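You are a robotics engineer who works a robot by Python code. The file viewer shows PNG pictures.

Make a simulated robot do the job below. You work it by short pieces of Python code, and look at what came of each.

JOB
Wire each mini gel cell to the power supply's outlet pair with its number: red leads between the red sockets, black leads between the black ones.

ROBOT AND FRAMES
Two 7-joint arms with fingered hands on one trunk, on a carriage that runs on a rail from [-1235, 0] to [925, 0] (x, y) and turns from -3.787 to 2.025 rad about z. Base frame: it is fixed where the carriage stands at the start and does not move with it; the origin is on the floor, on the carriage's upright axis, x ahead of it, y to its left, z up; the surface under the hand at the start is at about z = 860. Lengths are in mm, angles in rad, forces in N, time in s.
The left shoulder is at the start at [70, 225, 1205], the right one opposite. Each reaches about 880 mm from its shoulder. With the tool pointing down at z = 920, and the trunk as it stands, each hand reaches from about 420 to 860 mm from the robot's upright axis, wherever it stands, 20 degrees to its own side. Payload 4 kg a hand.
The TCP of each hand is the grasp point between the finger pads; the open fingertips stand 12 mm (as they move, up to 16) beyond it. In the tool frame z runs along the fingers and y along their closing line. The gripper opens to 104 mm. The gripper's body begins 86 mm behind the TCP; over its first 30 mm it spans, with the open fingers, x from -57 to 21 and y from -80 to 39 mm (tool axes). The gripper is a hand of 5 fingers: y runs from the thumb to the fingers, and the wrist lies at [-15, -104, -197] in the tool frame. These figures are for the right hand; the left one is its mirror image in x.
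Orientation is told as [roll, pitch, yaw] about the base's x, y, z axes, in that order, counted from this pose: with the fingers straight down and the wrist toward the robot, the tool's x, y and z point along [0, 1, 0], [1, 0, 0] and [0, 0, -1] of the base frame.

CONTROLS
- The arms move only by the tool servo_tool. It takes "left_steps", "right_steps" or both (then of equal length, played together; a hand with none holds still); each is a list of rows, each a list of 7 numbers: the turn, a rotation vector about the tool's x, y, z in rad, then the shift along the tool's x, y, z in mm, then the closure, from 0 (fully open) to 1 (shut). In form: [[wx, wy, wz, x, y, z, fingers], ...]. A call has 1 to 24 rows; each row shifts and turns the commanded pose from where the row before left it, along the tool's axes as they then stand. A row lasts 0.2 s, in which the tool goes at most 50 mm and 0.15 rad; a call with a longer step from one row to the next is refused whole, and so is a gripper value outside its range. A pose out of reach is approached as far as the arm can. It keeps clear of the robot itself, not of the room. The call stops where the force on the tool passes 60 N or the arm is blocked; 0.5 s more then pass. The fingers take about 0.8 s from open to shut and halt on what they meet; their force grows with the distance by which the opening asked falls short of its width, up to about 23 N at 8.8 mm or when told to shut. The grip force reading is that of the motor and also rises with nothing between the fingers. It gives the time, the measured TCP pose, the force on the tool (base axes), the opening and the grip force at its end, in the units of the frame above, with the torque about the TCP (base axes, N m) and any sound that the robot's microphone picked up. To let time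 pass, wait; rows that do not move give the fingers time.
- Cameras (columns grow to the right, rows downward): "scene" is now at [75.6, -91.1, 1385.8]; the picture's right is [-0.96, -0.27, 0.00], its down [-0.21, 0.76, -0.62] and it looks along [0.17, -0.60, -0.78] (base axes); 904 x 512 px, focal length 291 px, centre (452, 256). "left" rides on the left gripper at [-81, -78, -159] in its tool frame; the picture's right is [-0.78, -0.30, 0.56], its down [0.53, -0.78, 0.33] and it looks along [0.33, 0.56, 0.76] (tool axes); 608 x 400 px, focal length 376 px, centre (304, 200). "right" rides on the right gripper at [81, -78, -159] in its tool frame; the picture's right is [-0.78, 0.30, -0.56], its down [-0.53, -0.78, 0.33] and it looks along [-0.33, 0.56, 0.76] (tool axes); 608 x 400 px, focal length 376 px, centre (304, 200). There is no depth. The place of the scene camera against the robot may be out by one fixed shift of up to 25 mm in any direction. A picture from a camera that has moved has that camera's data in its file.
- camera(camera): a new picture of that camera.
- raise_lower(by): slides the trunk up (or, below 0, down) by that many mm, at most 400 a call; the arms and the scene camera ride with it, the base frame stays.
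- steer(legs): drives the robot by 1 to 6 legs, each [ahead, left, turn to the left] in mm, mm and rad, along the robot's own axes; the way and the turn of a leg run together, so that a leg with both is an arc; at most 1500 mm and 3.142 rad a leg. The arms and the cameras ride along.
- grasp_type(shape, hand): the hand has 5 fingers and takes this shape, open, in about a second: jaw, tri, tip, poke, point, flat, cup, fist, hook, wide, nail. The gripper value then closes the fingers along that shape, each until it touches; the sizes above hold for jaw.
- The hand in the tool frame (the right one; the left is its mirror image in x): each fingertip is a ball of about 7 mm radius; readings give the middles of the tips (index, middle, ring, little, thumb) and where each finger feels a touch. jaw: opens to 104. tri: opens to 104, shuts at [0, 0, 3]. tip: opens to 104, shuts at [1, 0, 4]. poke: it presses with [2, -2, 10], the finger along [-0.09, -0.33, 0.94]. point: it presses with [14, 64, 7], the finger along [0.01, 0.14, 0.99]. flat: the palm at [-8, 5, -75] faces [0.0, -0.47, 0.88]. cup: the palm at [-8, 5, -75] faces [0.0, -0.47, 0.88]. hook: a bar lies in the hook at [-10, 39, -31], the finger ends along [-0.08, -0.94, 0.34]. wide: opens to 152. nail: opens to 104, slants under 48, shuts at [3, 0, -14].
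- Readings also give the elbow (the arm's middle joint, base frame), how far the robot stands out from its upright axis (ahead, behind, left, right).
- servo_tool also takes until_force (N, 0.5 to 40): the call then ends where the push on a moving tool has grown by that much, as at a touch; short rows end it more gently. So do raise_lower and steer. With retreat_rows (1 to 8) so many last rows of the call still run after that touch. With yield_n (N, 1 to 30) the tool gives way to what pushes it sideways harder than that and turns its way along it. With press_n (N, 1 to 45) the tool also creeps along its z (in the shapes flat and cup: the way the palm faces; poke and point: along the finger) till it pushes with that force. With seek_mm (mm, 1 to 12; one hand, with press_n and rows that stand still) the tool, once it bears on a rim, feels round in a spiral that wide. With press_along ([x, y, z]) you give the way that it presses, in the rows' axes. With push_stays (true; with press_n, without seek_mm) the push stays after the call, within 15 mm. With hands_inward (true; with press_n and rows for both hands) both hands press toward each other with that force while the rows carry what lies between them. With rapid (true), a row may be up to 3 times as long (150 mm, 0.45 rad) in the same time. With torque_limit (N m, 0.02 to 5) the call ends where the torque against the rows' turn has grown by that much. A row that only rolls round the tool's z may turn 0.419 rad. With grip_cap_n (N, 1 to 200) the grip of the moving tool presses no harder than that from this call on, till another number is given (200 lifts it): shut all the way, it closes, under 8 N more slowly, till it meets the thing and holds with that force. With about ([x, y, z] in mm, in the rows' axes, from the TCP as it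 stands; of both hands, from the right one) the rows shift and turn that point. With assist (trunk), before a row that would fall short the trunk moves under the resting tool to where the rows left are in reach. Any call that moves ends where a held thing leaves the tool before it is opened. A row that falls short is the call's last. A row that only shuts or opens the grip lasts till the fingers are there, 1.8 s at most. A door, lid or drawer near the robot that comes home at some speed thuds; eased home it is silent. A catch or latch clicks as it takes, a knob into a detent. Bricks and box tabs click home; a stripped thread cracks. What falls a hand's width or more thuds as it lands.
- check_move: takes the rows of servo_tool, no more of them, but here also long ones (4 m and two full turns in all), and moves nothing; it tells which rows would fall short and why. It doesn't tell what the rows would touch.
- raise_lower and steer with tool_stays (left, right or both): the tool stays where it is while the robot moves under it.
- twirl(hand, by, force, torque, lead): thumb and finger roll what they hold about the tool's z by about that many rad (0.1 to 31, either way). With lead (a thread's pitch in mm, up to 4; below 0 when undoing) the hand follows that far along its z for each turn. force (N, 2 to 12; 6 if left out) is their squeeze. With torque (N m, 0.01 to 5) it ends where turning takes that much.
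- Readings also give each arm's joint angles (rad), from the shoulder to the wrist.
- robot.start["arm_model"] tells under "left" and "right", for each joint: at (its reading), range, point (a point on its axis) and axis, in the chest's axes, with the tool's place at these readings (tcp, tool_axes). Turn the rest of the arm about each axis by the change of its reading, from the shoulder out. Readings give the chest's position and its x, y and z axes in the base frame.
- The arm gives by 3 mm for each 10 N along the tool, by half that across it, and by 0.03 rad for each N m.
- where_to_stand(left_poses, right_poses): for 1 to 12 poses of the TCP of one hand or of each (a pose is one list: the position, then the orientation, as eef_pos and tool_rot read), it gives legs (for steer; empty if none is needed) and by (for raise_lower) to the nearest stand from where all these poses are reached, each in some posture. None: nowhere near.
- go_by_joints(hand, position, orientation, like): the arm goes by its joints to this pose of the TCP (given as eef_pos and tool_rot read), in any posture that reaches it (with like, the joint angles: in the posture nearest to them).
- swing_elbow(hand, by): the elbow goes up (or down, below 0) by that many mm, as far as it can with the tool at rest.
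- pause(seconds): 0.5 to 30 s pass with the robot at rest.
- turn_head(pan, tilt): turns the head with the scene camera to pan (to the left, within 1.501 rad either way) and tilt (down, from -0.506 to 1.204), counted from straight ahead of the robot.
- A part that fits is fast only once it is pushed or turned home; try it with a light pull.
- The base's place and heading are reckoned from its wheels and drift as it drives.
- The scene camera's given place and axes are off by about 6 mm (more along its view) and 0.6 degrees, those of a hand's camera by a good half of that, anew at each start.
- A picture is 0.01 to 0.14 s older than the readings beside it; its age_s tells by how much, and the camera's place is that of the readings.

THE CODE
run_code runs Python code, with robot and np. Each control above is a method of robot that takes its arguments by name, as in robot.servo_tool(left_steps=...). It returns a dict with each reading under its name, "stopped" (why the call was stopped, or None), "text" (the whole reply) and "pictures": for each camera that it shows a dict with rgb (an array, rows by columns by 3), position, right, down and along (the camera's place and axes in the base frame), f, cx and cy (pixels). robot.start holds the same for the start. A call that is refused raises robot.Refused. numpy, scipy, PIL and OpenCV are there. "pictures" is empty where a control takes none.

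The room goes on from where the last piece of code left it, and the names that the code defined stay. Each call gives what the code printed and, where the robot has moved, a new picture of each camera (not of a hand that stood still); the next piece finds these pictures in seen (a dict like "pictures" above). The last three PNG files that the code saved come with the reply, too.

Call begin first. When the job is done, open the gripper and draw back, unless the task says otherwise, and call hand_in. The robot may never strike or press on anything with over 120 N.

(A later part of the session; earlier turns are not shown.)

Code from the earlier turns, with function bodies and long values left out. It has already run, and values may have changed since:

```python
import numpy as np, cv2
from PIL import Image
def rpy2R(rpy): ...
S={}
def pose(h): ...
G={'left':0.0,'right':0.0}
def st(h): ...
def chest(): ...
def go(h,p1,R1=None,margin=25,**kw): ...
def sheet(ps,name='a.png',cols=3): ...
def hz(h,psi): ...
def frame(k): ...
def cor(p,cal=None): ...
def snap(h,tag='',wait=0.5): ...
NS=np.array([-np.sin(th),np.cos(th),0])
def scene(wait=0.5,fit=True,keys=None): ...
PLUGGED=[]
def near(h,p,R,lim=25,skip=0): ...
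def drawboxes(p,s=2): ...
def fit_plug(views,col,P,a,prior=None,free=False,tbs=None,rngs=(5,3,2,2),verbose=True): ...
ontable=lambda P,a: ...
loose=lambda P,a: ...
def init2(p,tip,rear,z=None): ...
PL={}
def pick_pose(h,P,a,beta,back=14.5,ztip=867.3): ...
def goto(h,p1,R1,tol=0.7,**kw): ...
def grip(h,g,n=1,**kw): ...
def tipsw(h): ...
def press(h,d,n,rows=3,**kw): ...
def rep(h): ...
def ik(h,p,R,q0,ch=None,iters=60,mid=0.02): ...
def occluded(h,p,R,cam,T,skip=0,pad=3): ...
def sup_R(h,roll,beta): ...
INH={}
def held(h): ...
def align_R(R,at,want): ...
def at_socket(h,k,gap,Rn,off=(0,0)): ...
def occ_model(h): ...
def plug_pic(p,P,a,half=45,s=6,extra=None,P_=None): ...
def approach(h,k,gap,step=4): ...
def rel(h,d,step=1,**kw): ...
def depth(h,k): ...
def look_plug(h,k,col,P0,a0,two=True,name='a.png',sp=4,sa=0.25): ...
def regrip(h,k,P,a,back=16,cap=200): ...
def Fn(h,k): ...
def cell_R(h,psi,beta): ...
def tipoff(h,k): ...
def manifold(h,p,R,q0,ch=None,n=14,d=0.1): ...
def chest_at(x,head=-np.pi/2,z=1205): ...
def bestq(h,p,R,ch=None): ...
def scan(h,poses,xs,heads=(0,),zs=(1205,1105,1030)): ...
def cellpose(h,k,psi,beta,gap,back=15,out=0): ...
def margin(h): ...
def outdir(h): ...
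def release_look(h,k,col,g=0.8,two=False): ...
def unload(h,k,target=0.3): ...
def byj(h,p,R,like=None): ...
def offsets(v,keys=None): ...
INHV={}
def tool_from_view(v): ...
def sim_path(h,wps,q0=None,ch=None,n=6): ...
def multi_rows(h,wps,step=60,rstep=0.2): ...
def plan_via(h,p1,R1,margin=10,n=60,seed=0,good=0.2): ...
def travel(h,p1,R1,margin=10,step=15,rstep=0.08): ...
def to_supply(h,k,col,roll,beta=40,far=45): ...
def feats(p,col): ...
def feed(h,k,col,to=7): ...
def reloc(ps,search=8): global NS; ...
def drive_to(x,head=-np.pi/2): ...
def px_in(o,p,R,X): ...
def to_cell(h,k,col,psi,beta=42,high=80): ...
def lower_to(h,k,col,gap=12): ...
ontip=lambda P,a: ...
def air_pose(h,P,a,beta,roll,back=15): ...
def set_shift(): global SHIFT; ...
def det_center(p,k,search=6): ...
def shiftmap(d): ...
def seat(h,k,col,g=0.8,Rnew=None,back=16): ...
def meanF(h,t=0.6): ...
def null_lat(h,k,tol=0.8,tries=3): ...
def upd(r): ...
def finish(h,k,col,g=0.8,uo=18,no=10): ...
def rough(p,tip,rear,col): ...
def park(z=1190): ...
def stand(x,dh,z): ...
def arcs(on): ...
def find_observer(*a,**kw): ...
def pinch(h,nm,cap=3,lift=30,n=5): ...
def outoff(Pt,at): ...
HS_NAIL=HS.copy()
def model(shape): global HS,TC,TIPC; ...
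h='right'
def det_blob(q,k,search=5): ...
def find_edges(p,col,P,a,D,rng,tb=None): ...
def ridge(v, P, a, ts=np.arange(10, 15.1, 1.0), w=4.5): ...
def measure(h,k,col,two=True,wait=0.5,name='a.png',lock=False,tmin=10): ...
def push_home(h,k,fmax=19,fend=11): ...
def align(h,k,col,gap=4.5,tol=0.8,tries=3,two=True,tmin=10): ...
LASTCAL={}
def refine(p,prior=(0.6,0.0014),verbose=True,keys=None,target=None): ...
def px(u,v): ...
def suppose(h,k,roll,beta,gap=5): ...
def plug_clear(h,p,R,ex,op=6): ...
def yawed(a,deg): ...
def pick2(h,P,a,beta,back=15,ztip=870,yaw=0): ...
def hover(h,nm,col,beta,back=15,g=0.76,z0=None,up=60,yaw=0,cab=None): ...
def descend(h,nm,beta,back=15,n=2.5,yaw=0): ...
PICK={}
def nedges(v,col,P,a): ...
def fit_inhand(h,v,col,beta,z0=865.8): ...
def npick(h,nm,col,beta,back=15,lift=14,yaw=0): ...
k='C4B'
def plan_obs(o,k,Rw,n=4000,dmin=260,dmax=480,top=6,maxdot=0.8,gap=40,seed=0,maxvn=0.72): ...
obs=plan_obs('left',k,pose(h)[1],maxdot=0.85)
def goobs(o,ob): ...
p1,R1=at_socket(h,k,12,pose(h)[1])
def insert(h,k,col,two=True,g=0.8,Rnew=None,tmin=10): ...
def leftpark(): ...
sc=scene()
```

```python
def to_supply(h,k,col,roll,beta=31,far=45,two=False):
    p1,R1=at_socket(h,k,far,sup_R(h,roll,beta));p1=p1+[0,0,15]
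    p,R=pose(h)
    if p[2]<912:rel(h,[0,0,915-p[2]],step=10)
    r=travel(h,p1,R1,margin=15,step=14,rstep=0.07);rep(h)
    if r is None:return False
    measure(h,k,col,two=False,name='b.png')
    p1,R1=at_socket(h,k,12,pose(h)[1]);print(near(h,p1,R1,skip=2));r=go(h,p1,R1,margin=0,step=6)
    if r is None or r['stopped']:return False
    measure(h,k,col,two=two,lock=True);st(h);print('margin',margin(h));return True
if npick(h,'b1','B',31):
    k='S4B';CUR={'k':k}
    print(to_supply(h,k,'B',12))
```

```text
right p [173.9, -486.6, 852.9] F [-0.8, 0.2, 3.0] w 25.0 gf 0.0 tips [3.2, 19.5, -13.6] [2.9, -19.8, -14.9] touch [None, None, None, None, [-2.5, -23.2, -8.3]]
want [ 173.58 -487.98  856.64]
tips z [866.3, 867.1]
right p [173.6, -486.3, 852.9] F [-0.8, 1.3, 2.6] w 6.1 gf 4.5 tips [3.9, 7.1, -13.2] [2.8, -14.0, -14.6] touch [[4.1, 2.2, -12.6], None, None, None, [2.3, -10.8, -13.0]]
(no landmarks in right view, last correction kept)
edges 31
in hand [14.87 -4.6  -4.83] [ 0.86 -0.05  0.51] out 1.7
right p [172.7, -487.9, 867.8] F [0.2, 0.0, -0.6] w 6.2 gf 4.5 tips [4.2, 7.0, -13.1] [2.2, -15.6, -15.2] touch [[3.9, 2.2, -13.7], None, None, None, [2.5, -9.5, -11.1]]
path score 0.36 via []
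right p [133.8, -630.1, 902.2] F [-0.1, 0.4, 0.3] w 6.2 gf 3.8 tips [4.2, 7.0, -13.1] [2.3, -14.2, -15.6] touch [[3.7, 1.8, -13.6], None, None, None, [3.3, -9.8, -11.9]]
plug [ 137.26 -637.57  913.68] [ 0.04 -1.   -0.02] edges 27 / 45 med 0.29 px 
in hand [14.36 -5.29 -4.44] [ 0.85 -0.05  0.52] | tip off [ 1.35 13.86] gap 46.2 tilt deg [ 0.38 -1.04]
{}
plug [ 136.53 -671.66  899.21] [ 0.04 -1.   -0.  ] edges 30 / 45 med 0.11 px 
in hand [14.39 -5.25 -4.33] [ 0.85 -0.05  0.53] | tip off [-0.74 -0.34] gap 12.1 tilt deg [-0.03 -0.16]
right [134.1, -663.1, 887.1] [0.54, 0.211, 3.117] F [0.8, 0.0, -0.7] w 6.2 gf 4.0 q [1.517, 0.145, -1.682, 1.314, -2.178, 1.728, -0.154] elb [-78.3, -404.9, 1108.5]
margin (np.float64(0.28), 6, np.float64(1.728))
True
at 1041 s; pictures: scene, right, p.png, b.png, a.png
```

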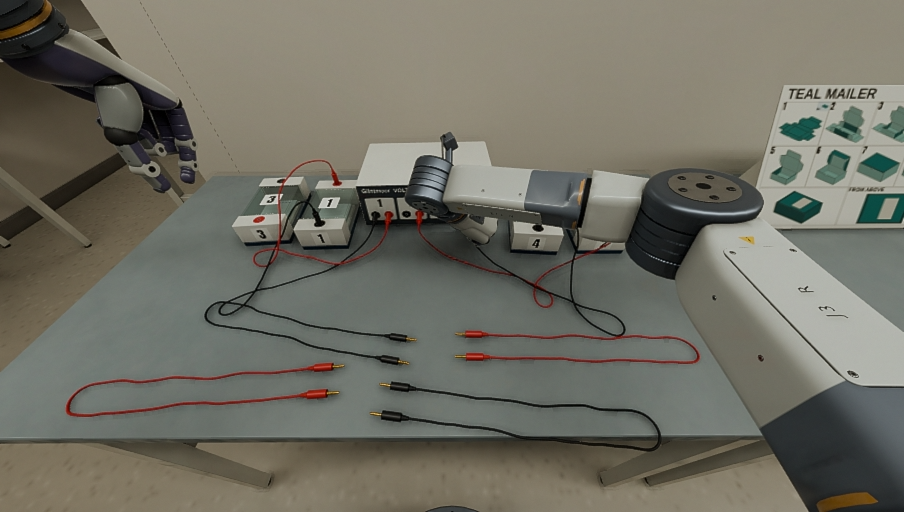

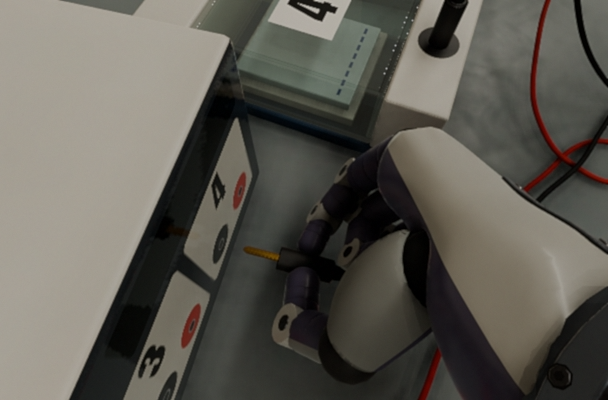

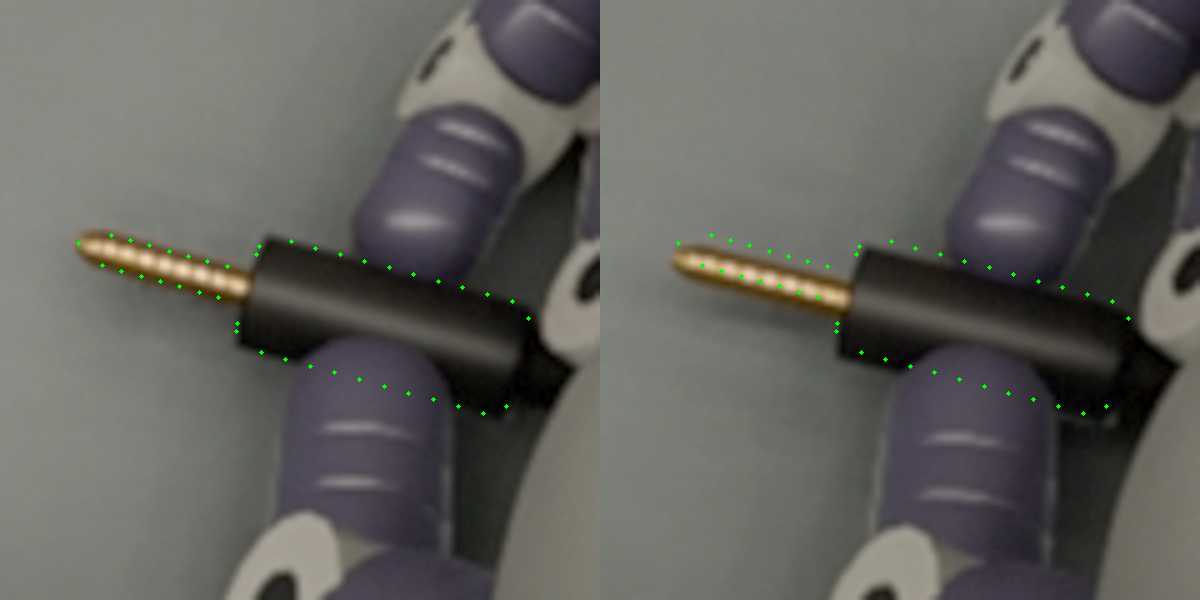

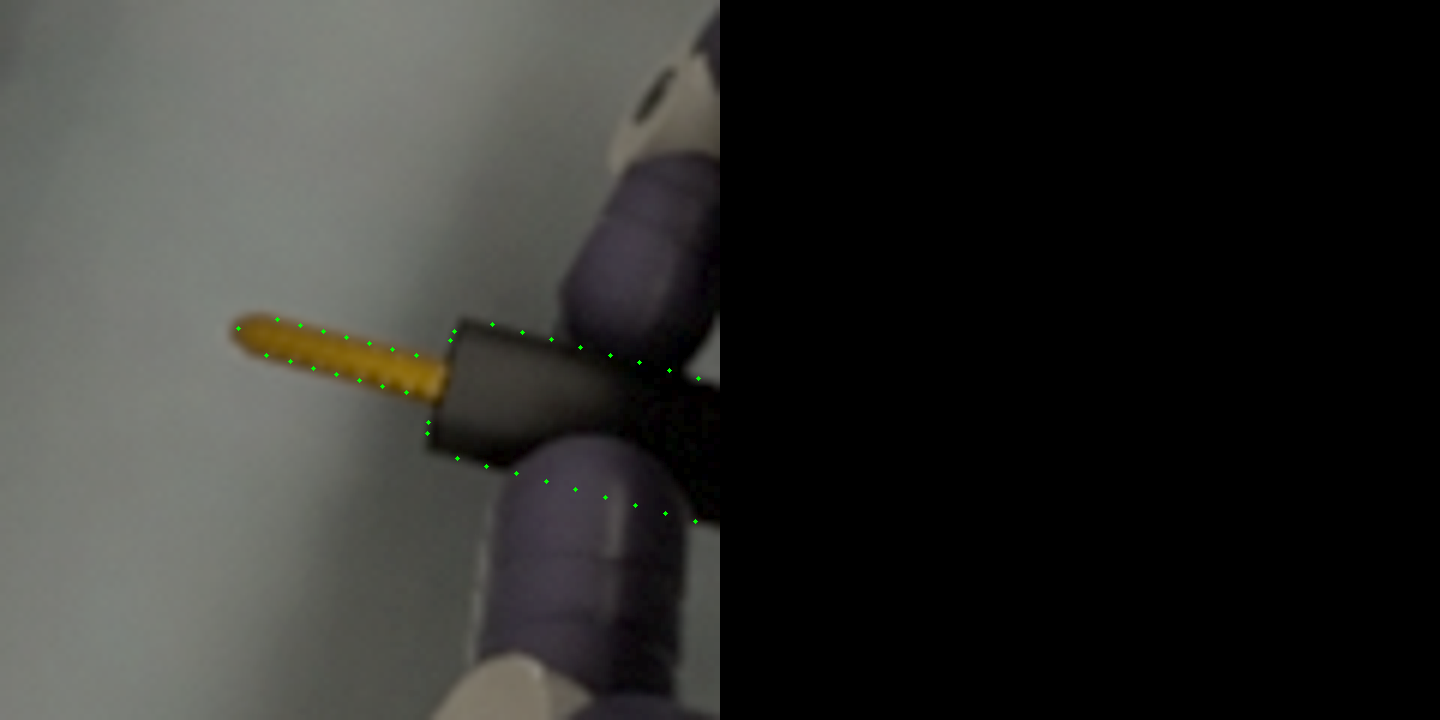

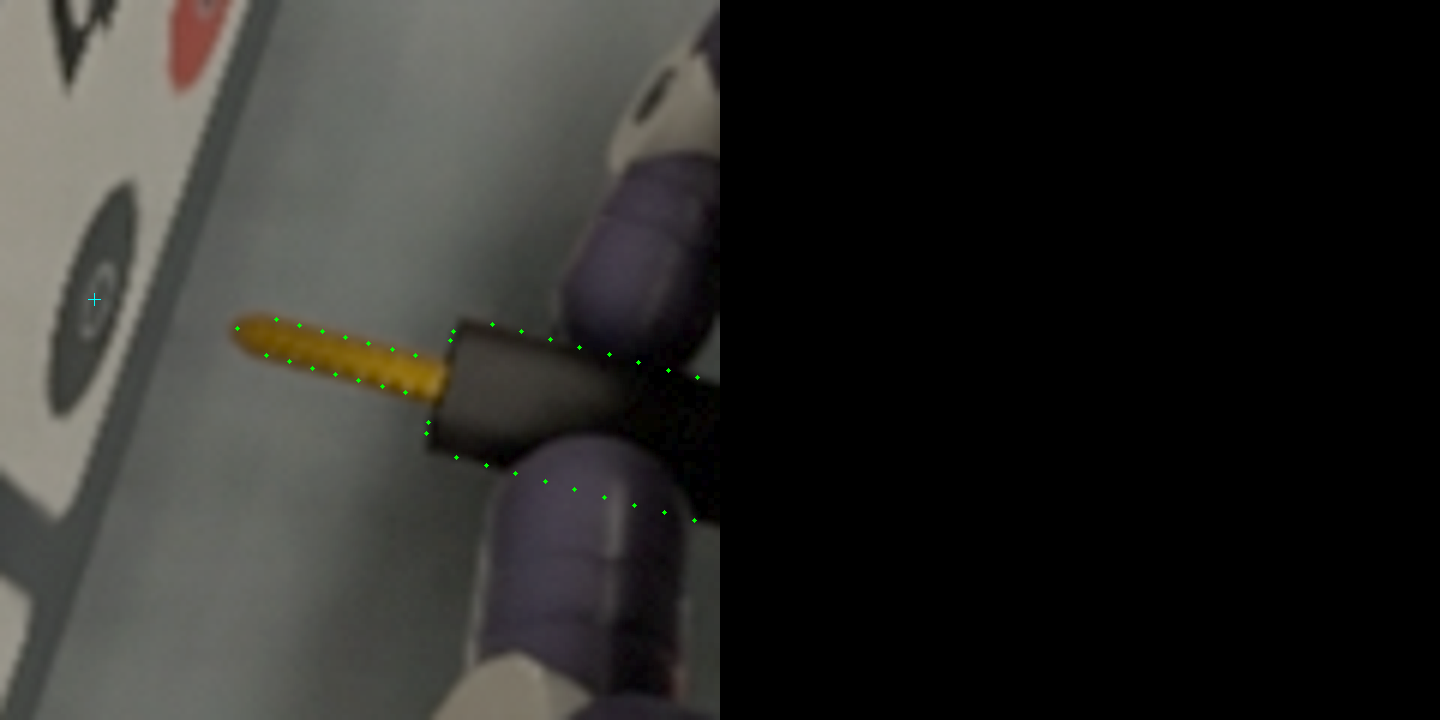

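```python
print(insert(h,k,'B',two=False),PLUGGED)
```

```text
plug [ 137.38 -679.64  898.52] [ 0.03 -1.   -0.  ] edges 30 / 45 med 0.24 px 
in hand [14.17 -5.1  -4.07] [ 0.85 -0.05  0.53] | tip off [-0.19 -1.05] gap 4.1 tilt deg [-0.08 -0.25]
(no landmarks in right view, last correction kept)
plug [ 136.37 -681.8   899.6 ] [ 0.03 -1.   -0.01] edges 31 / 45 med 0.24 px 
in hand [14.08 -5.07 -4.02] [ 0.85 -0.05  0.53] | tip off [-1.29 -0.  ] gap 2.0 tilt deg [-0.14 -0.34]
plug [ 138.71 -676.41  899.23] [ 0.03 -1.   -0.01] edges 30 / 45 med 0.11 px 
in hand [14.18 -5.02 -3.88] [ 0.85 -0.05  0.53] | tip off [ 1.24 -0.4 ] gap 7.3 tilt deg [-0.12 -0.45]
NOT ALIGNED
False ['S1B', 'C1B', 'S1R', 'C1R', 'C2R', 'S2R', 'C4B']
at 1045 s; pictures: scene, right, a.png
```

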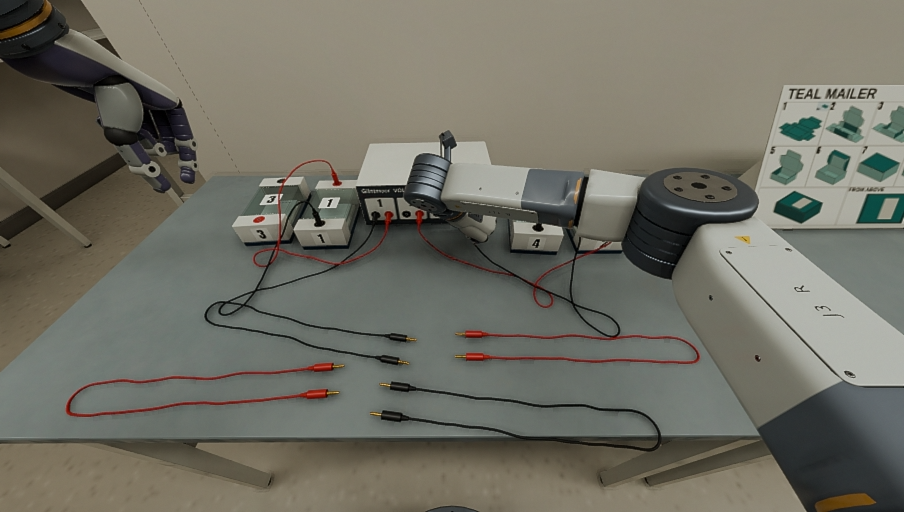

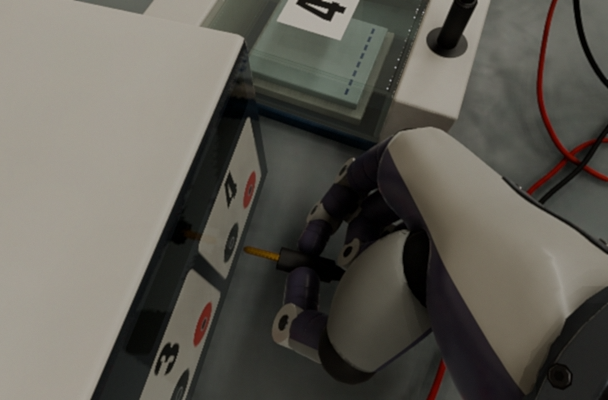

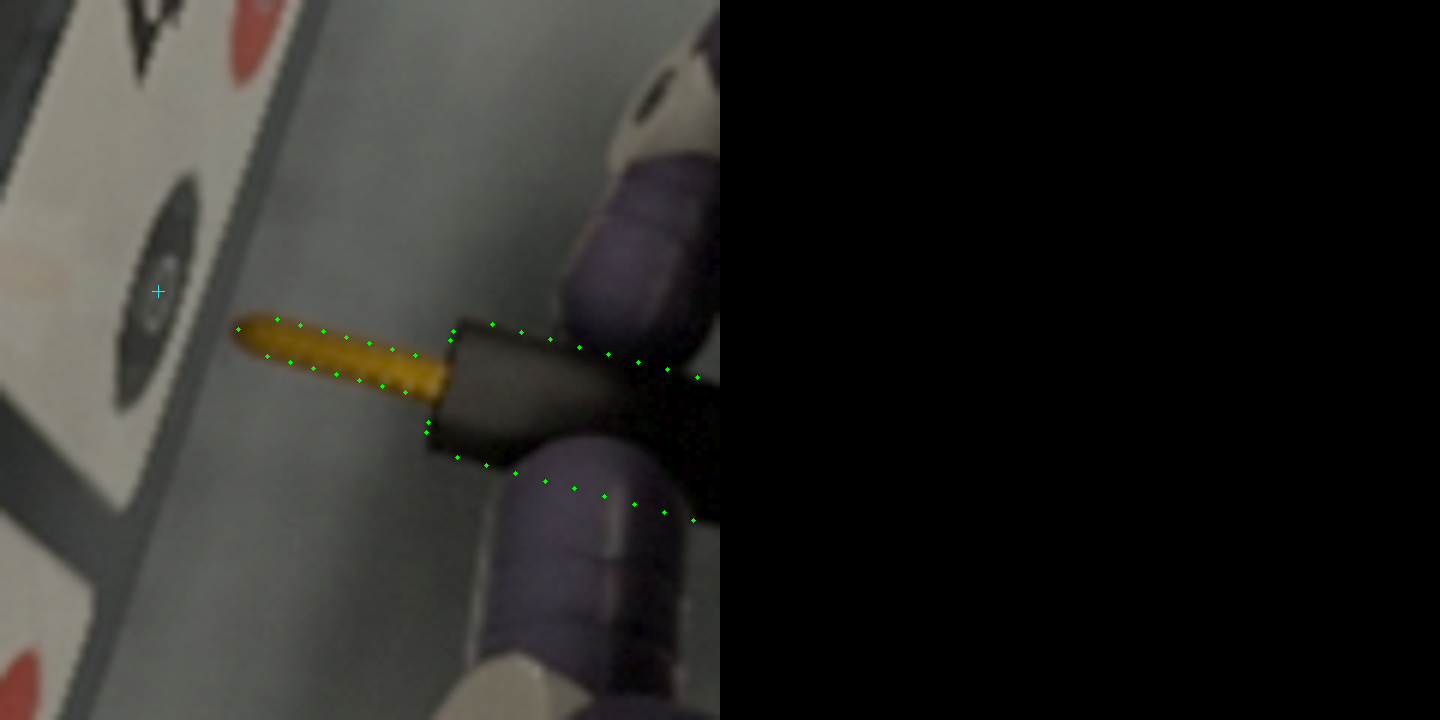

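```python
def align(h,k,col,gap=6.5,tol=0.9,tries=3,two=True,tmin=10):
    for i in range(tries):
        off,g,tilt=tipoff(h,k);e1,e2,n=frame(k)
        if np.linalg.norm(off)<tol and g<gap+1.5 and tilt<6:return True
        rel(h,-e1*off[0]-e2*off[1]-n*max(0,g-gap),step=1.5)
        measure(h,k,col,two=two,lock=True,tmin=tmin)
    off,g,tilt=tipoff(h,k)
    return np.linalg.norm(off)<1.6*tol and tilt<6
print(insert(h,k,'B',two=False),PLUGGED)
```

```text
plug [ 137.65 -676.41  900.09] [ 0.03 -1.   -0.01] edges 28 / 45 med 0.15 px 
in hand [14.08 -4.93 -3.74] [ 0.85 -0.05  0.53] | tip off [0.18 0.48] gap 7.3 tilt deg [-0.13 -0.39]
STOP stopped in row 11 (right hand): the force on the tool changed by as much as was asked; the commanded pose now lies on the row's line, as far along as the tool got
  by pose: tip off [0.27 1.15] depth 4.4 Fn 0.9
view 222 ['S3R', 'S4R'] d [ 0.75  0.89  2.24 -0.81  0.8  -0.1 ] 0.07
plug [ 137.81 -689.58  899.75] [ 0.04 -1.   -0.02] edges 24 / 45 med 0.1 px 
shoulder gap 12.2 tilt deg [ 0.46 -1.19]
STOP stopped in row 6 (right hand): the force on the tool changed by as much as was asked; the commanded pose now lies on the row's line, as far along as the tool got
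right p [136.3, -682.2, 888.8] F [1.5, 0.9, -0.5] w 3.9 gf 8.8 tips [4.2, 7.0, -13.1] [3.3, -14.7, -14.9] touch [[2.9, 2.5, -10.8], None, None, None, [4.5, -8.9, -9.3]]
  by pose: tip off [1.07 0.23] depth 7.1 Fn 0.8
right p [136.3, -682.2, 888.8] F [1.5, 0.9, -0.5] w 3.9 gf 8.8 tips [4.2, 7.0, -13.1] [3.3, -14.7, -14.9] touch [[2.9, 2.5, -10.8], None, None, None, [4.5, -8.9, -9.3]]
right p [134.9, -684.6, 887.9] F [0.0, 0.6, -0.6] w 21.0 gf 0.2 tips [2.0, 18.3, -12.7] [2.0, -17.8, -15.4] touch None
plug [ 137.45 -692.52  898.92] [ 0.07 -1.    0.07] edges 26 / 45 med 0.18 px 
shoulder gap 9.2 tilt deg [2.04 3.83]
centre err [ 0.53  0.09 -0.2 ]
right p [138.1, -681.9, 884.8] F [0.3, 0.4, -0.7] w 6.9 gf 6.8 tips [3.5, 9.4, -13.4] [2.7, -13.1, -14.4] touch [[3.2, 4.1, -12.9], None, None, None, [3.0, -7.8, -14.4]]
right p [138.2, -681.8, 884.6] F [1.0, -3.1, -0.7] w 4.8 gf 23.4 tips [4.1, 7.9, -13.7] [2.7, -13.1, -14.4] touch [[2.8, 4.1, -14.0], None, None, None, [4.3, -8.3, -13.6]]
   gap 8.1 F 2.8 lat [-0.88  0.18] gf 22.8 snap False
   gap 5.1 F 2.8 lat [-1.18  0.05] gf 22.8 snap False
   gap 5.0 F 6.1 lat [-0.39  0.47] gf 23.5 snap False
   gap 2.8 F 8.2 lat [-0.37  0.23] gf 23.3 snap False
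   gap 2.2 F 10.0 lat [-0.94 -0.11] gf 22.8 snap False
   gap 1.8 F 11.0 lat [ 0.3  -0.27] gf 22.8 snap False
   gap 0.4 F 12.7 lat [0.05 0.15] gf 22.7 snap False
SOUND heard: snap
    ['heard: snap']
   gap -3.6 F 10.0 lat [-0.04 -0.52] gf 22.7 snap True
   gap -4.1 F 13.3 lat [-0.13  0.2 ] gf 22.9 snap True
snapped True
unload [(13.5, 6.5), (7.9, 7.2), (3.0, 8.4), (2.8, 8.4), (1.1, 8.7)]
True ['S1B', 'C1B', 'S1R', 'C1R', 'C2R', 'S2R', 'C4B', 'S4B']
at 1081 s; pictures: scene, right, a.png, b.png, f.png
```

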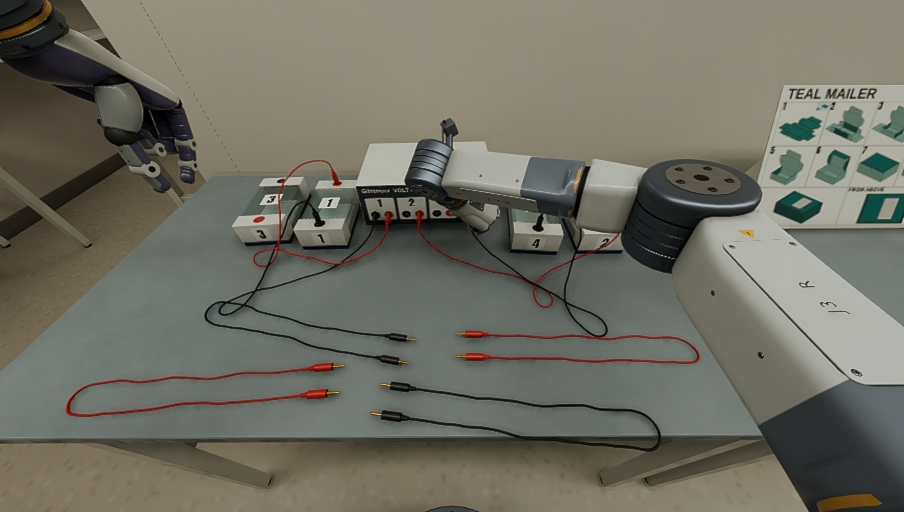

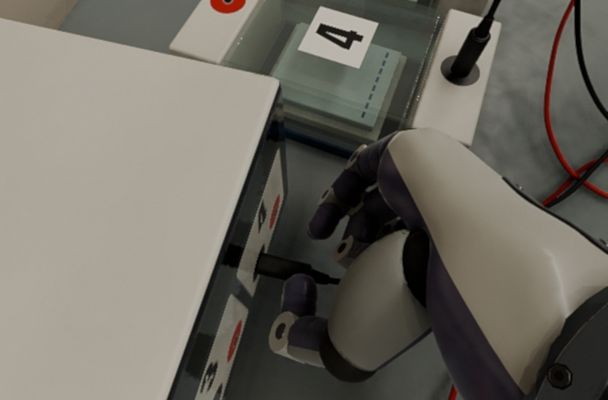

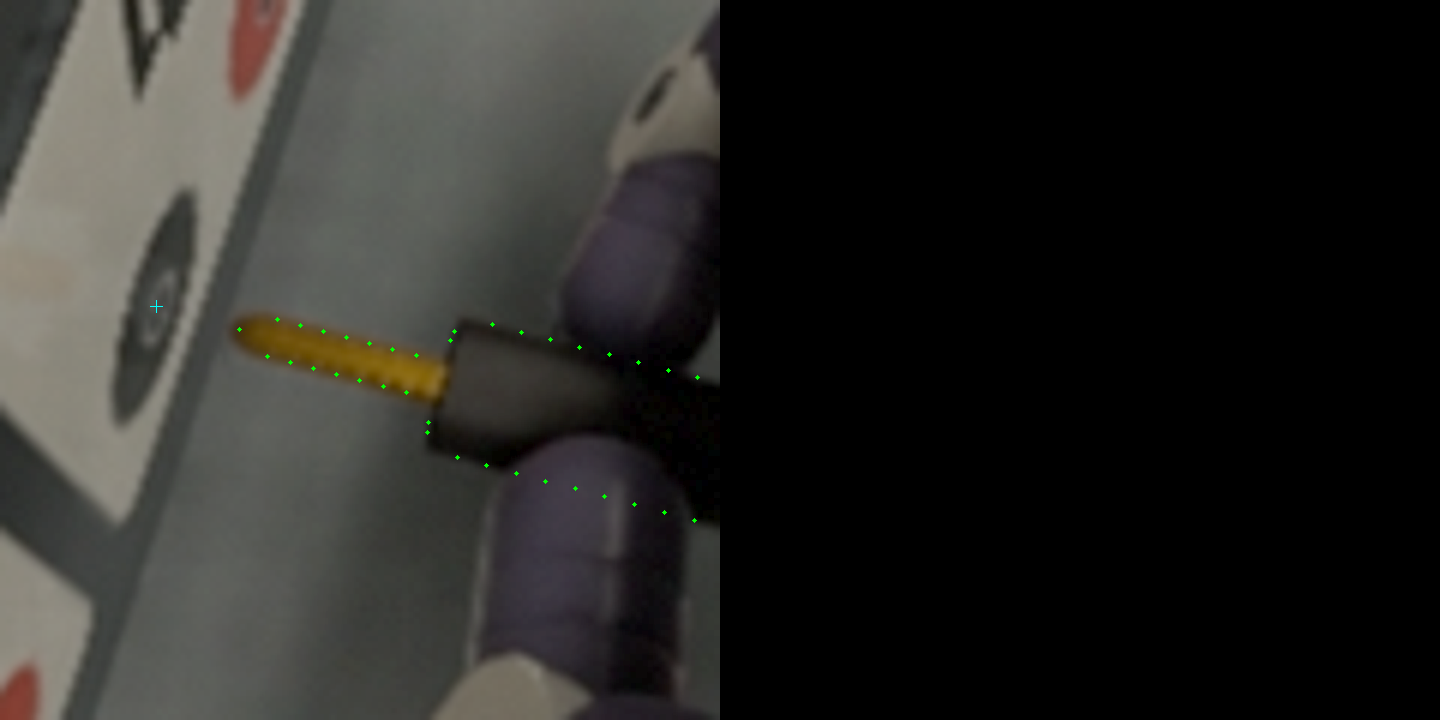

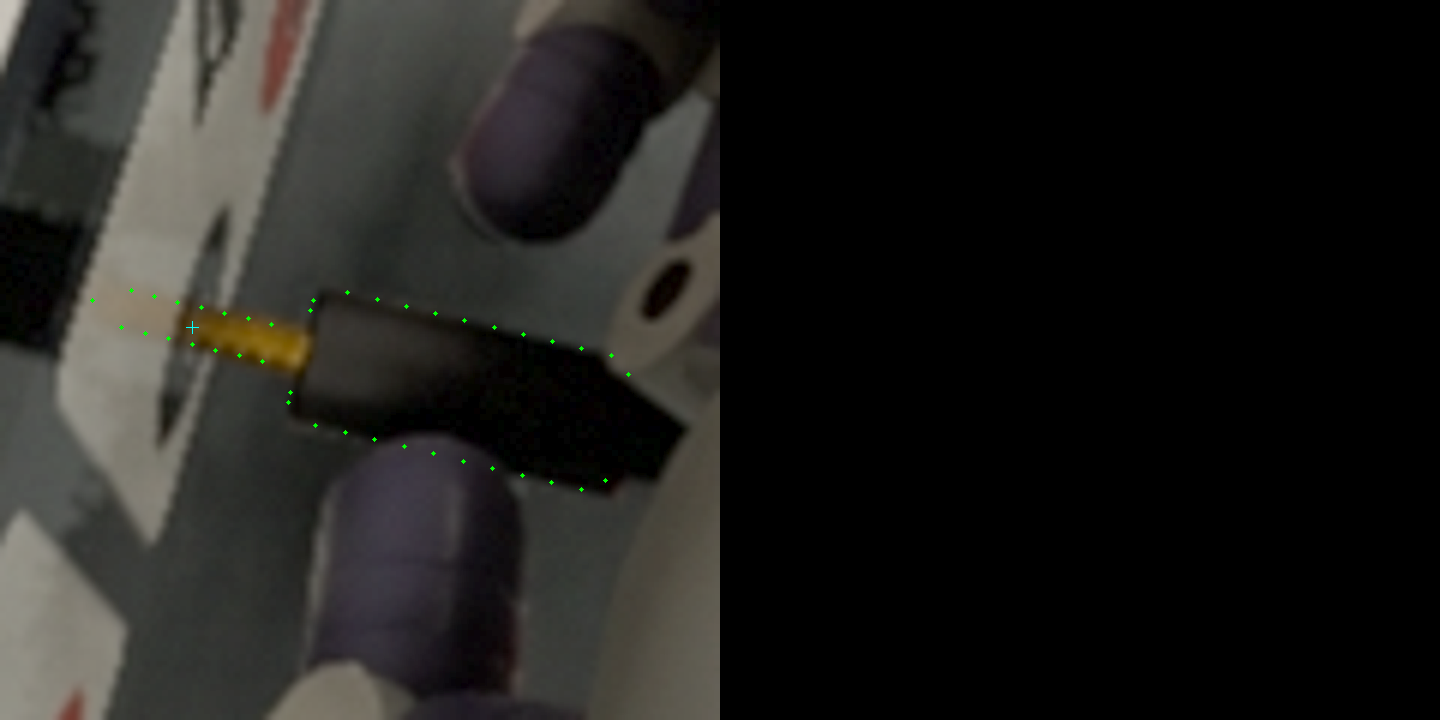

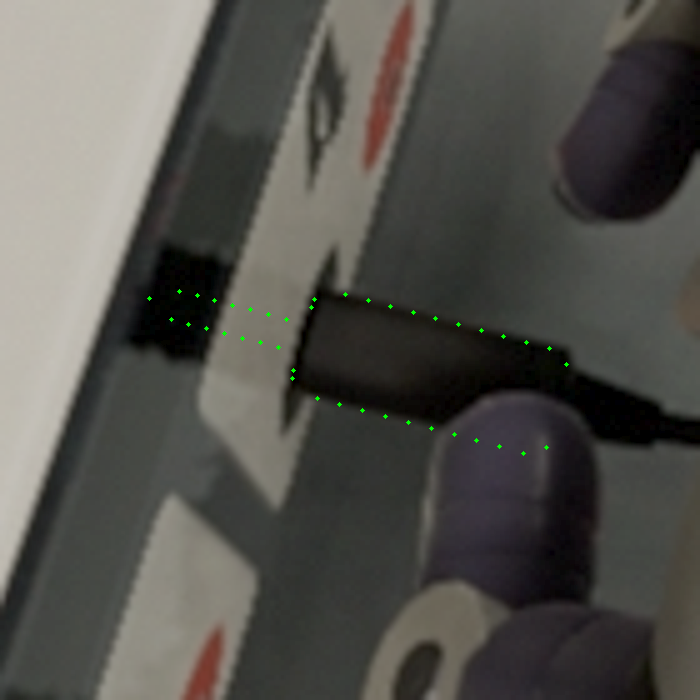

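```python
rel(h,NS*25+[0,0,50],step=12)
r=travel(h,[130,-540,1040],rpy2R([0.3,0,-1.9]),margin=25,step=30,rstep=0.12);st(h)
poses=[pick_pose(h,*PL['r2'],31),pick_pose(h,*PL['r1'],31),suppose(h,'S4R',30,31),cellpose(h,'C4R',22,33,11),cellpose(h,'C4R',35,33,11),cellpose(h,'C4R',45,33,11)]
scan(h,poses,[75,175,275],heads=(0.3,0.0,-0.3,-0.6),zs=(1030,1130,1205))
```

```text
path score 0.35 via []
right [131.2, -541.9, 1040.5] [0.303, -0.002, -1.897] F [-0.3, 0.7, -0.3] w 22.1 gf 0.0 q [1.855, 0.579, -1.592, 2.005, -1.993, 1.459, -1.258] elb [-217.3, -350.0, 1209.4]
   z 1030 dh 0.3 ['-1.00 -1.00  0.37  0.40  0.38  0.29', '-1.00 -1.00  0.39  0.38  0.26  0.14', '-1.00 -1.00  0.44  0.24  0.07 -1.00']
   z 1030 dh 0.0 [' 0.07  0.18  0.46  0.32  0.30  0.27', '-1.00  0.02  0.48  0.34  0.28  0.22', '-1.00 -1.00  0.52  0.28  0.19  0.11']
   z 1030 dh -0.3 [' 0.28  0.40 -1.00 -1.00 -1.00 -1.00', ' 0.12  0.25  0.27  0.06  0.06  0.01', ' 0.07  0.21  0.51  0.06  0.01 -1.00']
   z 1030 dh -0.6 [' 0.28  0.27 -1.00 -1.00 -1.00 -1.00', ' 0.34  0.48 -1.00 -1.00 -1.00 -1.00', ' 0.31  0.46 -1.00 -1.00 -1.00 -1.00']
   z 1130 dh 0.3 ['-1.00  0.02  0.46  0.37  0.31  0.22', '-1.00 -1.00  0.51  0.32  0.20  0.14', '-1.00 -1.00  0.60  0.22  0.14  0.13']
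   z 1130 dh 0.0 [' 0.09  0.13  0.48  0.40  0.38  0.36', '-1.00  0.10  0.58  0.38  0.35  0.26', '-1.00  0.06  0.64  0.37  0.27  0.22']
   z 1130 dh -0.3 [' 0.17  0.23 -1.00 -1.00  0.02  0.12', ' 0.17  0.25  0.27  0.13  0.26  0.26', ' 0.15  0.28  0.51  0.24  0.25  0.26']
   z 1130 dh -0.6 [' 0.27  0.28 -1.00 -1.00 -1.00 -1.00', ' 0.32  0.40 -1.00 -1.00 -1.00 -1.00', ' 0.38  0.52 -1.00 -1.00 -1.00 -1.00']
   z 1205 dh 0.3 ['-1.00 -1.00  0.56  0.35  0.21  0.08', '-1.00 -1.00  0.61  0.23  0.07 -1.00', '-1.00 -1.00  0.64  0.11 -1.00 -1.00']
   z 1205 dh 0.0 ['-1.00 -1.00  0.45  0.36  0.33  0.22', '-1.00 -1.00  0.67  0.35  0.22  0.09', ' 0.02  0.02  0.67  0.27  0.11  0.01']
   z 1205 dh -0.3 ['-1.00  0.04 -1.00 -1.00 -1.00  0.08', '-1.00  0.07  0.24  0.05  0.22  0.30', ' 0.12  0.22  0.48  0.28  0.33  0.24']
   z 1205 dh -0.6 [' 0.08  0.16 -1.00 -1.00 -1.00 -1.00', ' 0.15  0.24 -1.00 -1.00 -1.00 -1.00', ' 0.33  0.43 -1.00 -1.00 -1.00 -1.00']
at 1086 s; pictures: scene, right
```

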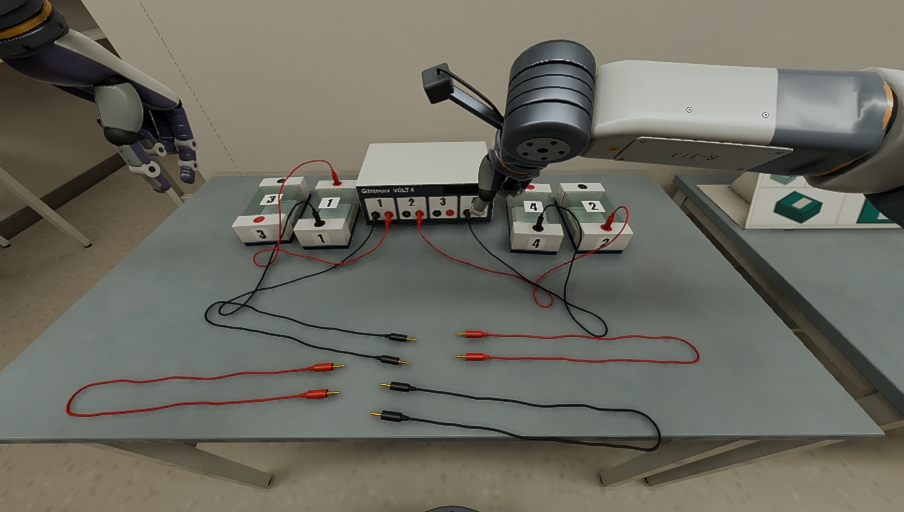

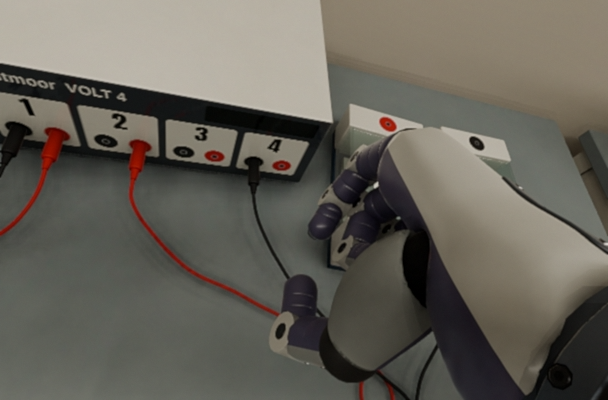

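```python
scan(h,poses,[290],heads=(-0.35,),zs=(1130,))
stand(290,-0.35,1130);LASTCAL.clear()
r=travel(h,[150,-500,1000],rpy2R([0.4,0,-1.7]),margin=25,step=30,rstep=0.12);print(margin(h))
v1=snap(h);v2=snap('left',wait=0);print(offsets(cor(v1)),offsets(cor(v2)))
reloc([v1,v2]);print(offsets(cor(v1)),offsets(cor(v2)))
sc=scene()
for nm in ('r1','r2'):PL[nm]=fit_plug([sc],'R',*PL[nm],ontable,rngs=(4,2.5,2,1.5))
pl=hover(h,'r2','R',31)
```

```text
z 1130 dh -0.35 [' 0.19  0.32  0.46  0.15  0.17  0.19']
drive None [288.0, 3.8, -1.928]
path score 0.36 via []
(np.float64(0.55), 4, np.float64(1.052))
{'C2B': [-0.2, -3.0], 'C4R': [-0.2, -3.1], 'S2B': [-1.5, 3.0], 'S3B': [-0.7, 3.0], 'S3R': [-0.2, 3.0], 'S4R': [0.5, 3.0]} {'S2B': [0.5, 3.0]}
reloc 7 [-0.23 -2.54  0.27] rms 0.04
reloc 7 [-0. -0. -0.] rms 0.04
{'C2B': [0.0, -0.4], 'C4R': [-0.0, -0.4], 'S2B': [-0.3, 0.5], 'S3B': [-0.1, 0.5], 'S3R': [0.1, 0.5], 'S4R': [0.1, 0.5]} {'S2B': [-0.4, -2.3]}
scene fit 13 0.09 [-0.63 -1.08 -1.17]
plug [ 150.77 -412.47  865.78] [ 1.   -0.01  0.  ] edges 43 / 43 med 0.2 px 
plug [ 151.54 -372.43  865.78] [ 1.   -0.02  0.  ] edges 43 / 43 med 0.13 px 
clear {'table': (3, 7)} {'r1': (np.float64(-0.4), 2)}
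path score 0.2 via []
(no landmarks in right view)
plug [ 151.78 -371.43  865.78] [ 1.   -0.02 -0.  ] edges 32 / 43 med 0.08 px 
margin (np.float64(0.17), 4, np.float64(0.833))
at 1098 s; pictures: scene, right, left, h.png
```

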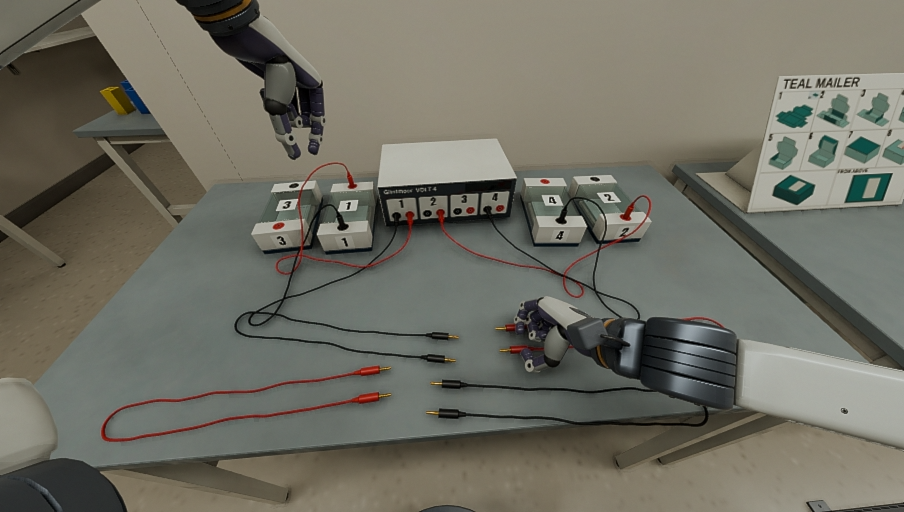

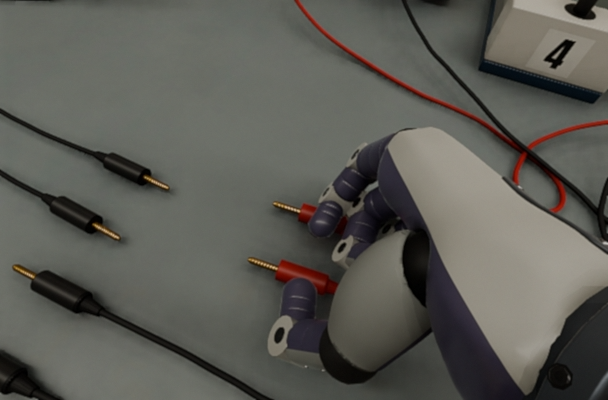

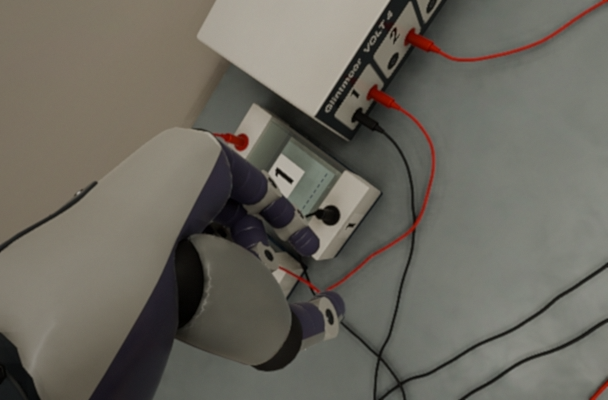

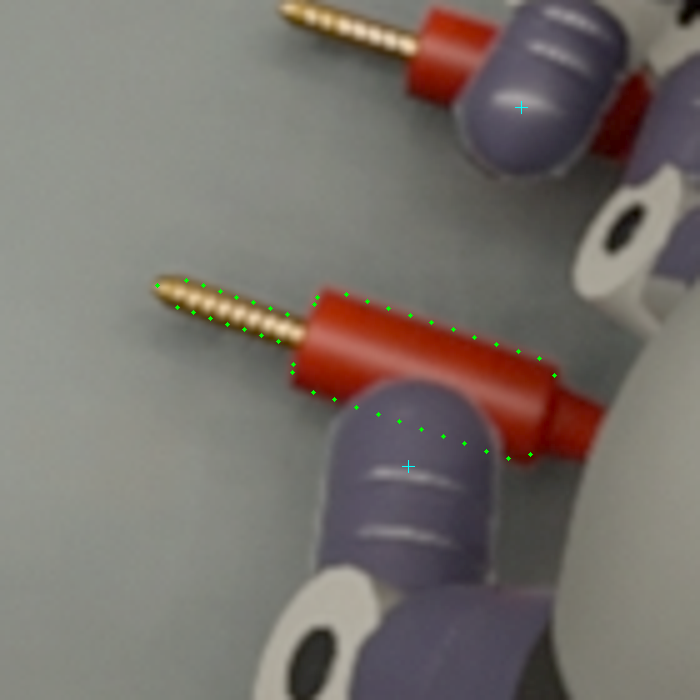

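```python
if npick(h,'r2','R',31):
    k='S4R';CUR={'k':k}
    for roll in (24,28,32,36):
        c=at_socket(h,k,-7,sup_R(h,roll,31));c2=at_socket(h,k,-18,sup_R(h,roll,31));print(roll,near(h,*c,skip=1),near(h,*c2,skip=1),round(bestq(h,*c2)[0],2))
```

```text
right p [140.5, -372.6, 862.9] F [-0.6, 0.7, 4.4] w 25.6 gf 0.1 tips [1.4, 19.9, -14.2] [1.9, -20.1, -14.1] touch [[-2.1, 36.9, -12.9], None, None, None, None]
want [ 142.12 -371.41  856.62]
tips z [875.4, 876.3]
right p [140.4, -372.5, 862.8] F [-0.4, 0.1, 4.5] w 4.0 gf 4.6 tips [3.3, 7.5, -13.6] [3.4, -12.5, -14.8] touch [[-1.3, 1.7, -8.3], None, None, None, [-0.4, -8.8, -6.9]]
(no landmarks in right view)
edges 29
in hand [11.12 -3.24  3.67] [ 0.86 -0.01  0.51] out 10.9
STOP stopped in row 2 (right hand): the held thing left the tool; the commanded pose is now the measured one
right p [141.0, -372.4, 873.9] F [-0.1, 0.5, 0.0] w 0.1 gf 9.0 tips [5.6, 3.6, -12.6] [0.8, -5.2, -14.2] touch None
at 1110 s; pictures: scene, right, p.png
```

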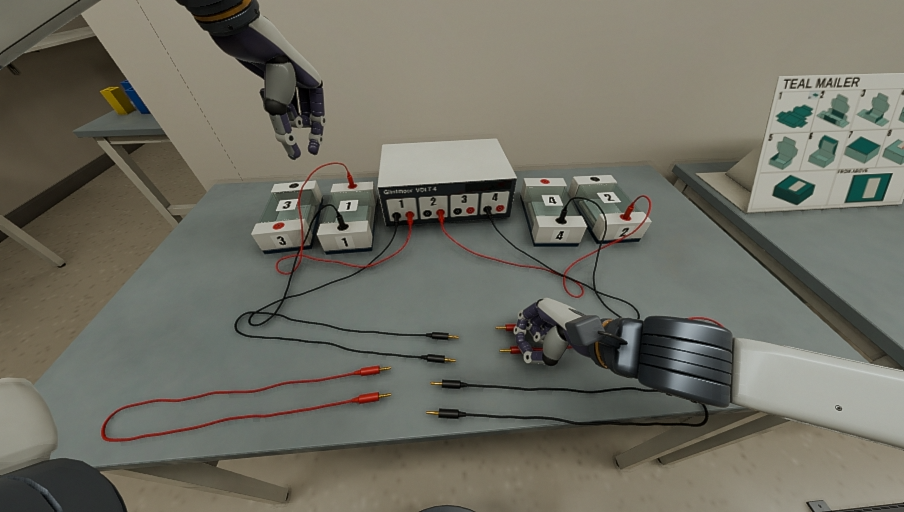

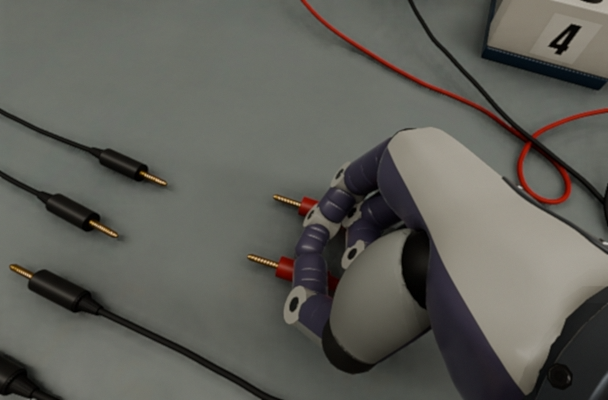

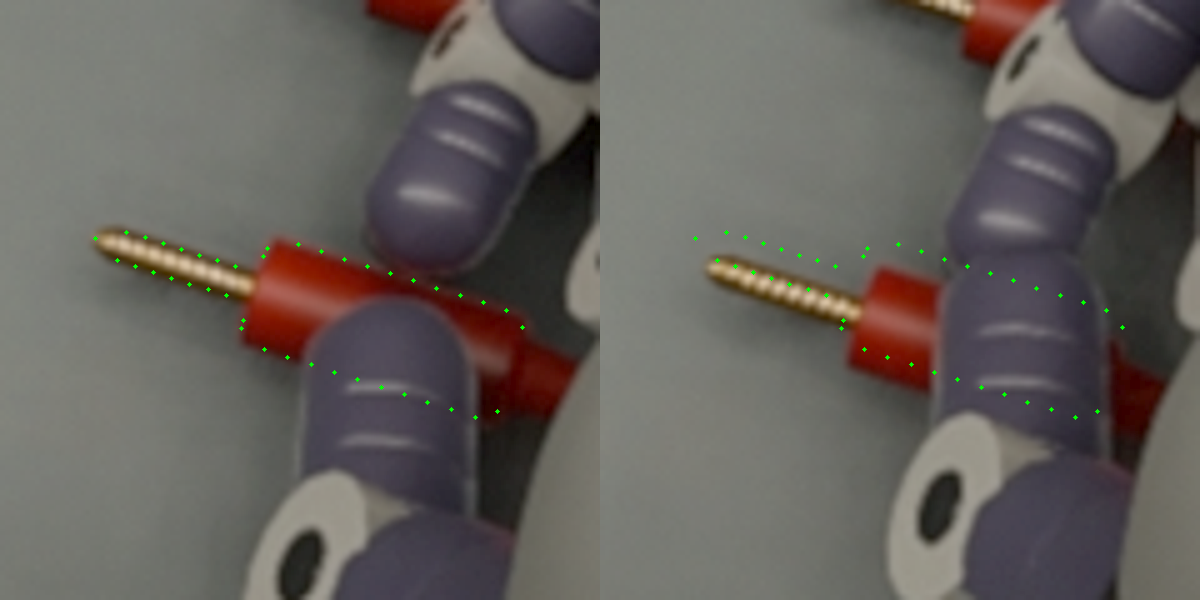

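```python
HS_NAIL[2]=[4,25.5,-19.5,8.5];HS_NAIL[3]=[7,35,-30,8.5];model('nail')
SIDE=[0.0]
def pick2(h,P,a,beta,back=15,ztip=870,yaw=0):
    a=np.array([a[0],a[1],0]);a/=np.linalg.norm(a);c=P-a*back;a2=yawed(a,yaw)
    p,R=pick_pose(h,c+a2*back,a2,beta,back=back,ztip=ztip);return p-R[:,1]*SIDE[0],R
def npick(h,nm,col,beta,back=15,lift=14,yaw=0):
    descend(h,nm,beta,back=back,n=3,yaw=yaw);tz=[float(round(t[2],1)) for t in tipsw(h)];print('tips z',tz)
    if np.mean(tz)>PL[nm][0][2]+4.6:
        print('TOO HIGH');rel(h,[0,0,15],step=6);return False
    G[h]=1.0
    press(h,[0,0,-1],3,rows=5,grip_cap_n=5);rep(h)
    v=refine(snap(h,wait=0.5),verbose=False);v['occ']=occ_model(h)
    P,a=fit_inhand(h,v,col,beta,PL[nm][0][2])
    pv,Rv=tool_from_view(v);INHV[h]=(Rv.T@(P-pv),Rv.T@a);p,R=pose(h);INH[h]=(R.T@(P-p),R.T@a)
    print('in hand',*INHV[h],'out',round(outoff(*INHV[h]),1));PICK[h]=INHV[h]
    im=[plug_pic(v,P,a,half=60,s=5)]
    rel(h,[0,0,8],step=4);grip(h,1.0,3,grip_cap_n=9);rel(h,[0,0,lift-8],step=6)
    v=cor(snap(h));rep(h);pv,Rv=tool_from_view(v)
    im.append(plug_pic(v,pv+Rv@INHV[h][0],Rv@INHV[h][1],half=60,s=5));sheet(im,'p.png',cols=2)
    t=S.get(h+'_touch');ok=bool(t and t[0] and t[4] and S[h+'_gripper_width']>3)
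    if ok:PL.pop(nm)
    return ok
def refit(h,nm,col,rngs=(5,3,2,2),pic=True):
    pl=refine(snap(h));pl['occ']=occ_model(h);z0=PL[nm][0][2]
    PL[nm]=fit_plug([pl],col,*PL[nm],lambda P,a:np.array([(P[2]-z0)/0.1,a[2]/0.01]),rngs=rngs)
    if pic:Image.fromarray(plug_pic(pl,*PL[nm],extra=tipsw(h),half=70,s=5)).save('h.png')
    return pl
grip(h,0.7);grip(h,0.815);rep(h);rel(h,[0,0,5],step=5)
SIDE[0]=1.8
pl=refit(h,'r2','R');PL['r1']=fit_plug([pl],'R',*PL['r1'],ontable,rngs=(4,3,2))
p1,R1=pick2(h,*PL['r2'],31,15,868,0);print(plug_clear(h,p1,R1,'r2',op=3))
if npick(h,'r2','R',31):
    k='S4R';CUR={'k':k}
    for roll in (24,28,32,36):
        c=at_socket(h,k,-7,sup_R(h,roll,31));c2=at_socket(h,k,-18,sup_R(h,roll,31));print(roll,near(h,*c,skip=1),near(h,*c2,skip=1),round(bestq(h,*c2)[0],2))
```

```text
right p [141.1, -372.4, 873.8] F [-0.6, -0.2, -0.1] w 18.9 gf 0.1 tips [3.1, 15.8, -14.4] [3.0, -16.7, -15.2] touch None
(no landmarks in right view)
plug [ 152.67 -370.24  865.77] [ 1.   -0.03 -0.01] edges 30 / 43 med 0.11 px 
plug [ 151.82 -411.4   865.74] [ 1.   -0.07 -0.01] edges 27 / 43 med 0.31 px 
{'r1': (np.float64(2.0), 2)}
right p [142.8, -366.7, 853.7] F [-0.6, 1.2, 4.2] w 19.2 gf 0.0 tips [3.7, 16.6, -13.9] [3.2, -17.8, -14.7] touch [[-3.4, 20.0, -8.0], None, None, None, [-2.3, -19.5, -6.5]]
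want [ 143.06 -368.36  856.61]
tips z [867.6, 867.9]
right p [143.0, -367.0, 853.3] F [-0.6, -0.1, 3.4] w 7.3 gf 4.4 tips [3.3, 9.3, -13.9] [3.5, -13.1, -15.4] touch [[1.0, 6.5, -11.9], None, None, None, [1.8, -6.7, -14.4]]
(no landmarks in right view)
edges 29
in hand [13.65 -1.97 -4.11] [ 0.85 -0.07  0.52] out 2.9
right p [143.2, -369.2, 866.6] F [0.5, -0.6, -0.6] w 6.8 gf 4.5 tips [3.3, 9.3, -13.9] [3.1, -12.6, -15.0] touch [[3.4, 3.9, -12.3], None, None, None, [2.4, -6.4, -13.3]]
24 {'c4': (1, 5), 'supply': (19, 7), 'plugS4B': (1, 7)} {'c4': (2, 5), 'supply': (8, 7), 'plugS4B': (1, 7)} 0.35
28 {'c4': (-2, 5), 'supply': (19, 7), 'plugS4B': (3, 7)} {'c4': (-1, 5), 'supply': (8, 7), 'plugS4B': (3, 7)} 0.38
32 {'c4': (-4, 5), 'supply': (19, 7), 'table': (23, 2), 'plugS4B': (5, 7)} {'c4': (-2, 5), 'supply': (8, 7), 'table': (23, 2), 'plugS4B': (5, 7)} 0.4
36 {'c4': (-5, 5), 'supply': (19, 7), 'table': (21, 2), 'plugS4B': (8, 7)} {'c4': (-3, 5), 'supply': (8, 7), 'table': (21, 2), 'plugS4B': (8, 7)} 0.43
at 1125 s; pictures: scene, right, h.png, p.png
```

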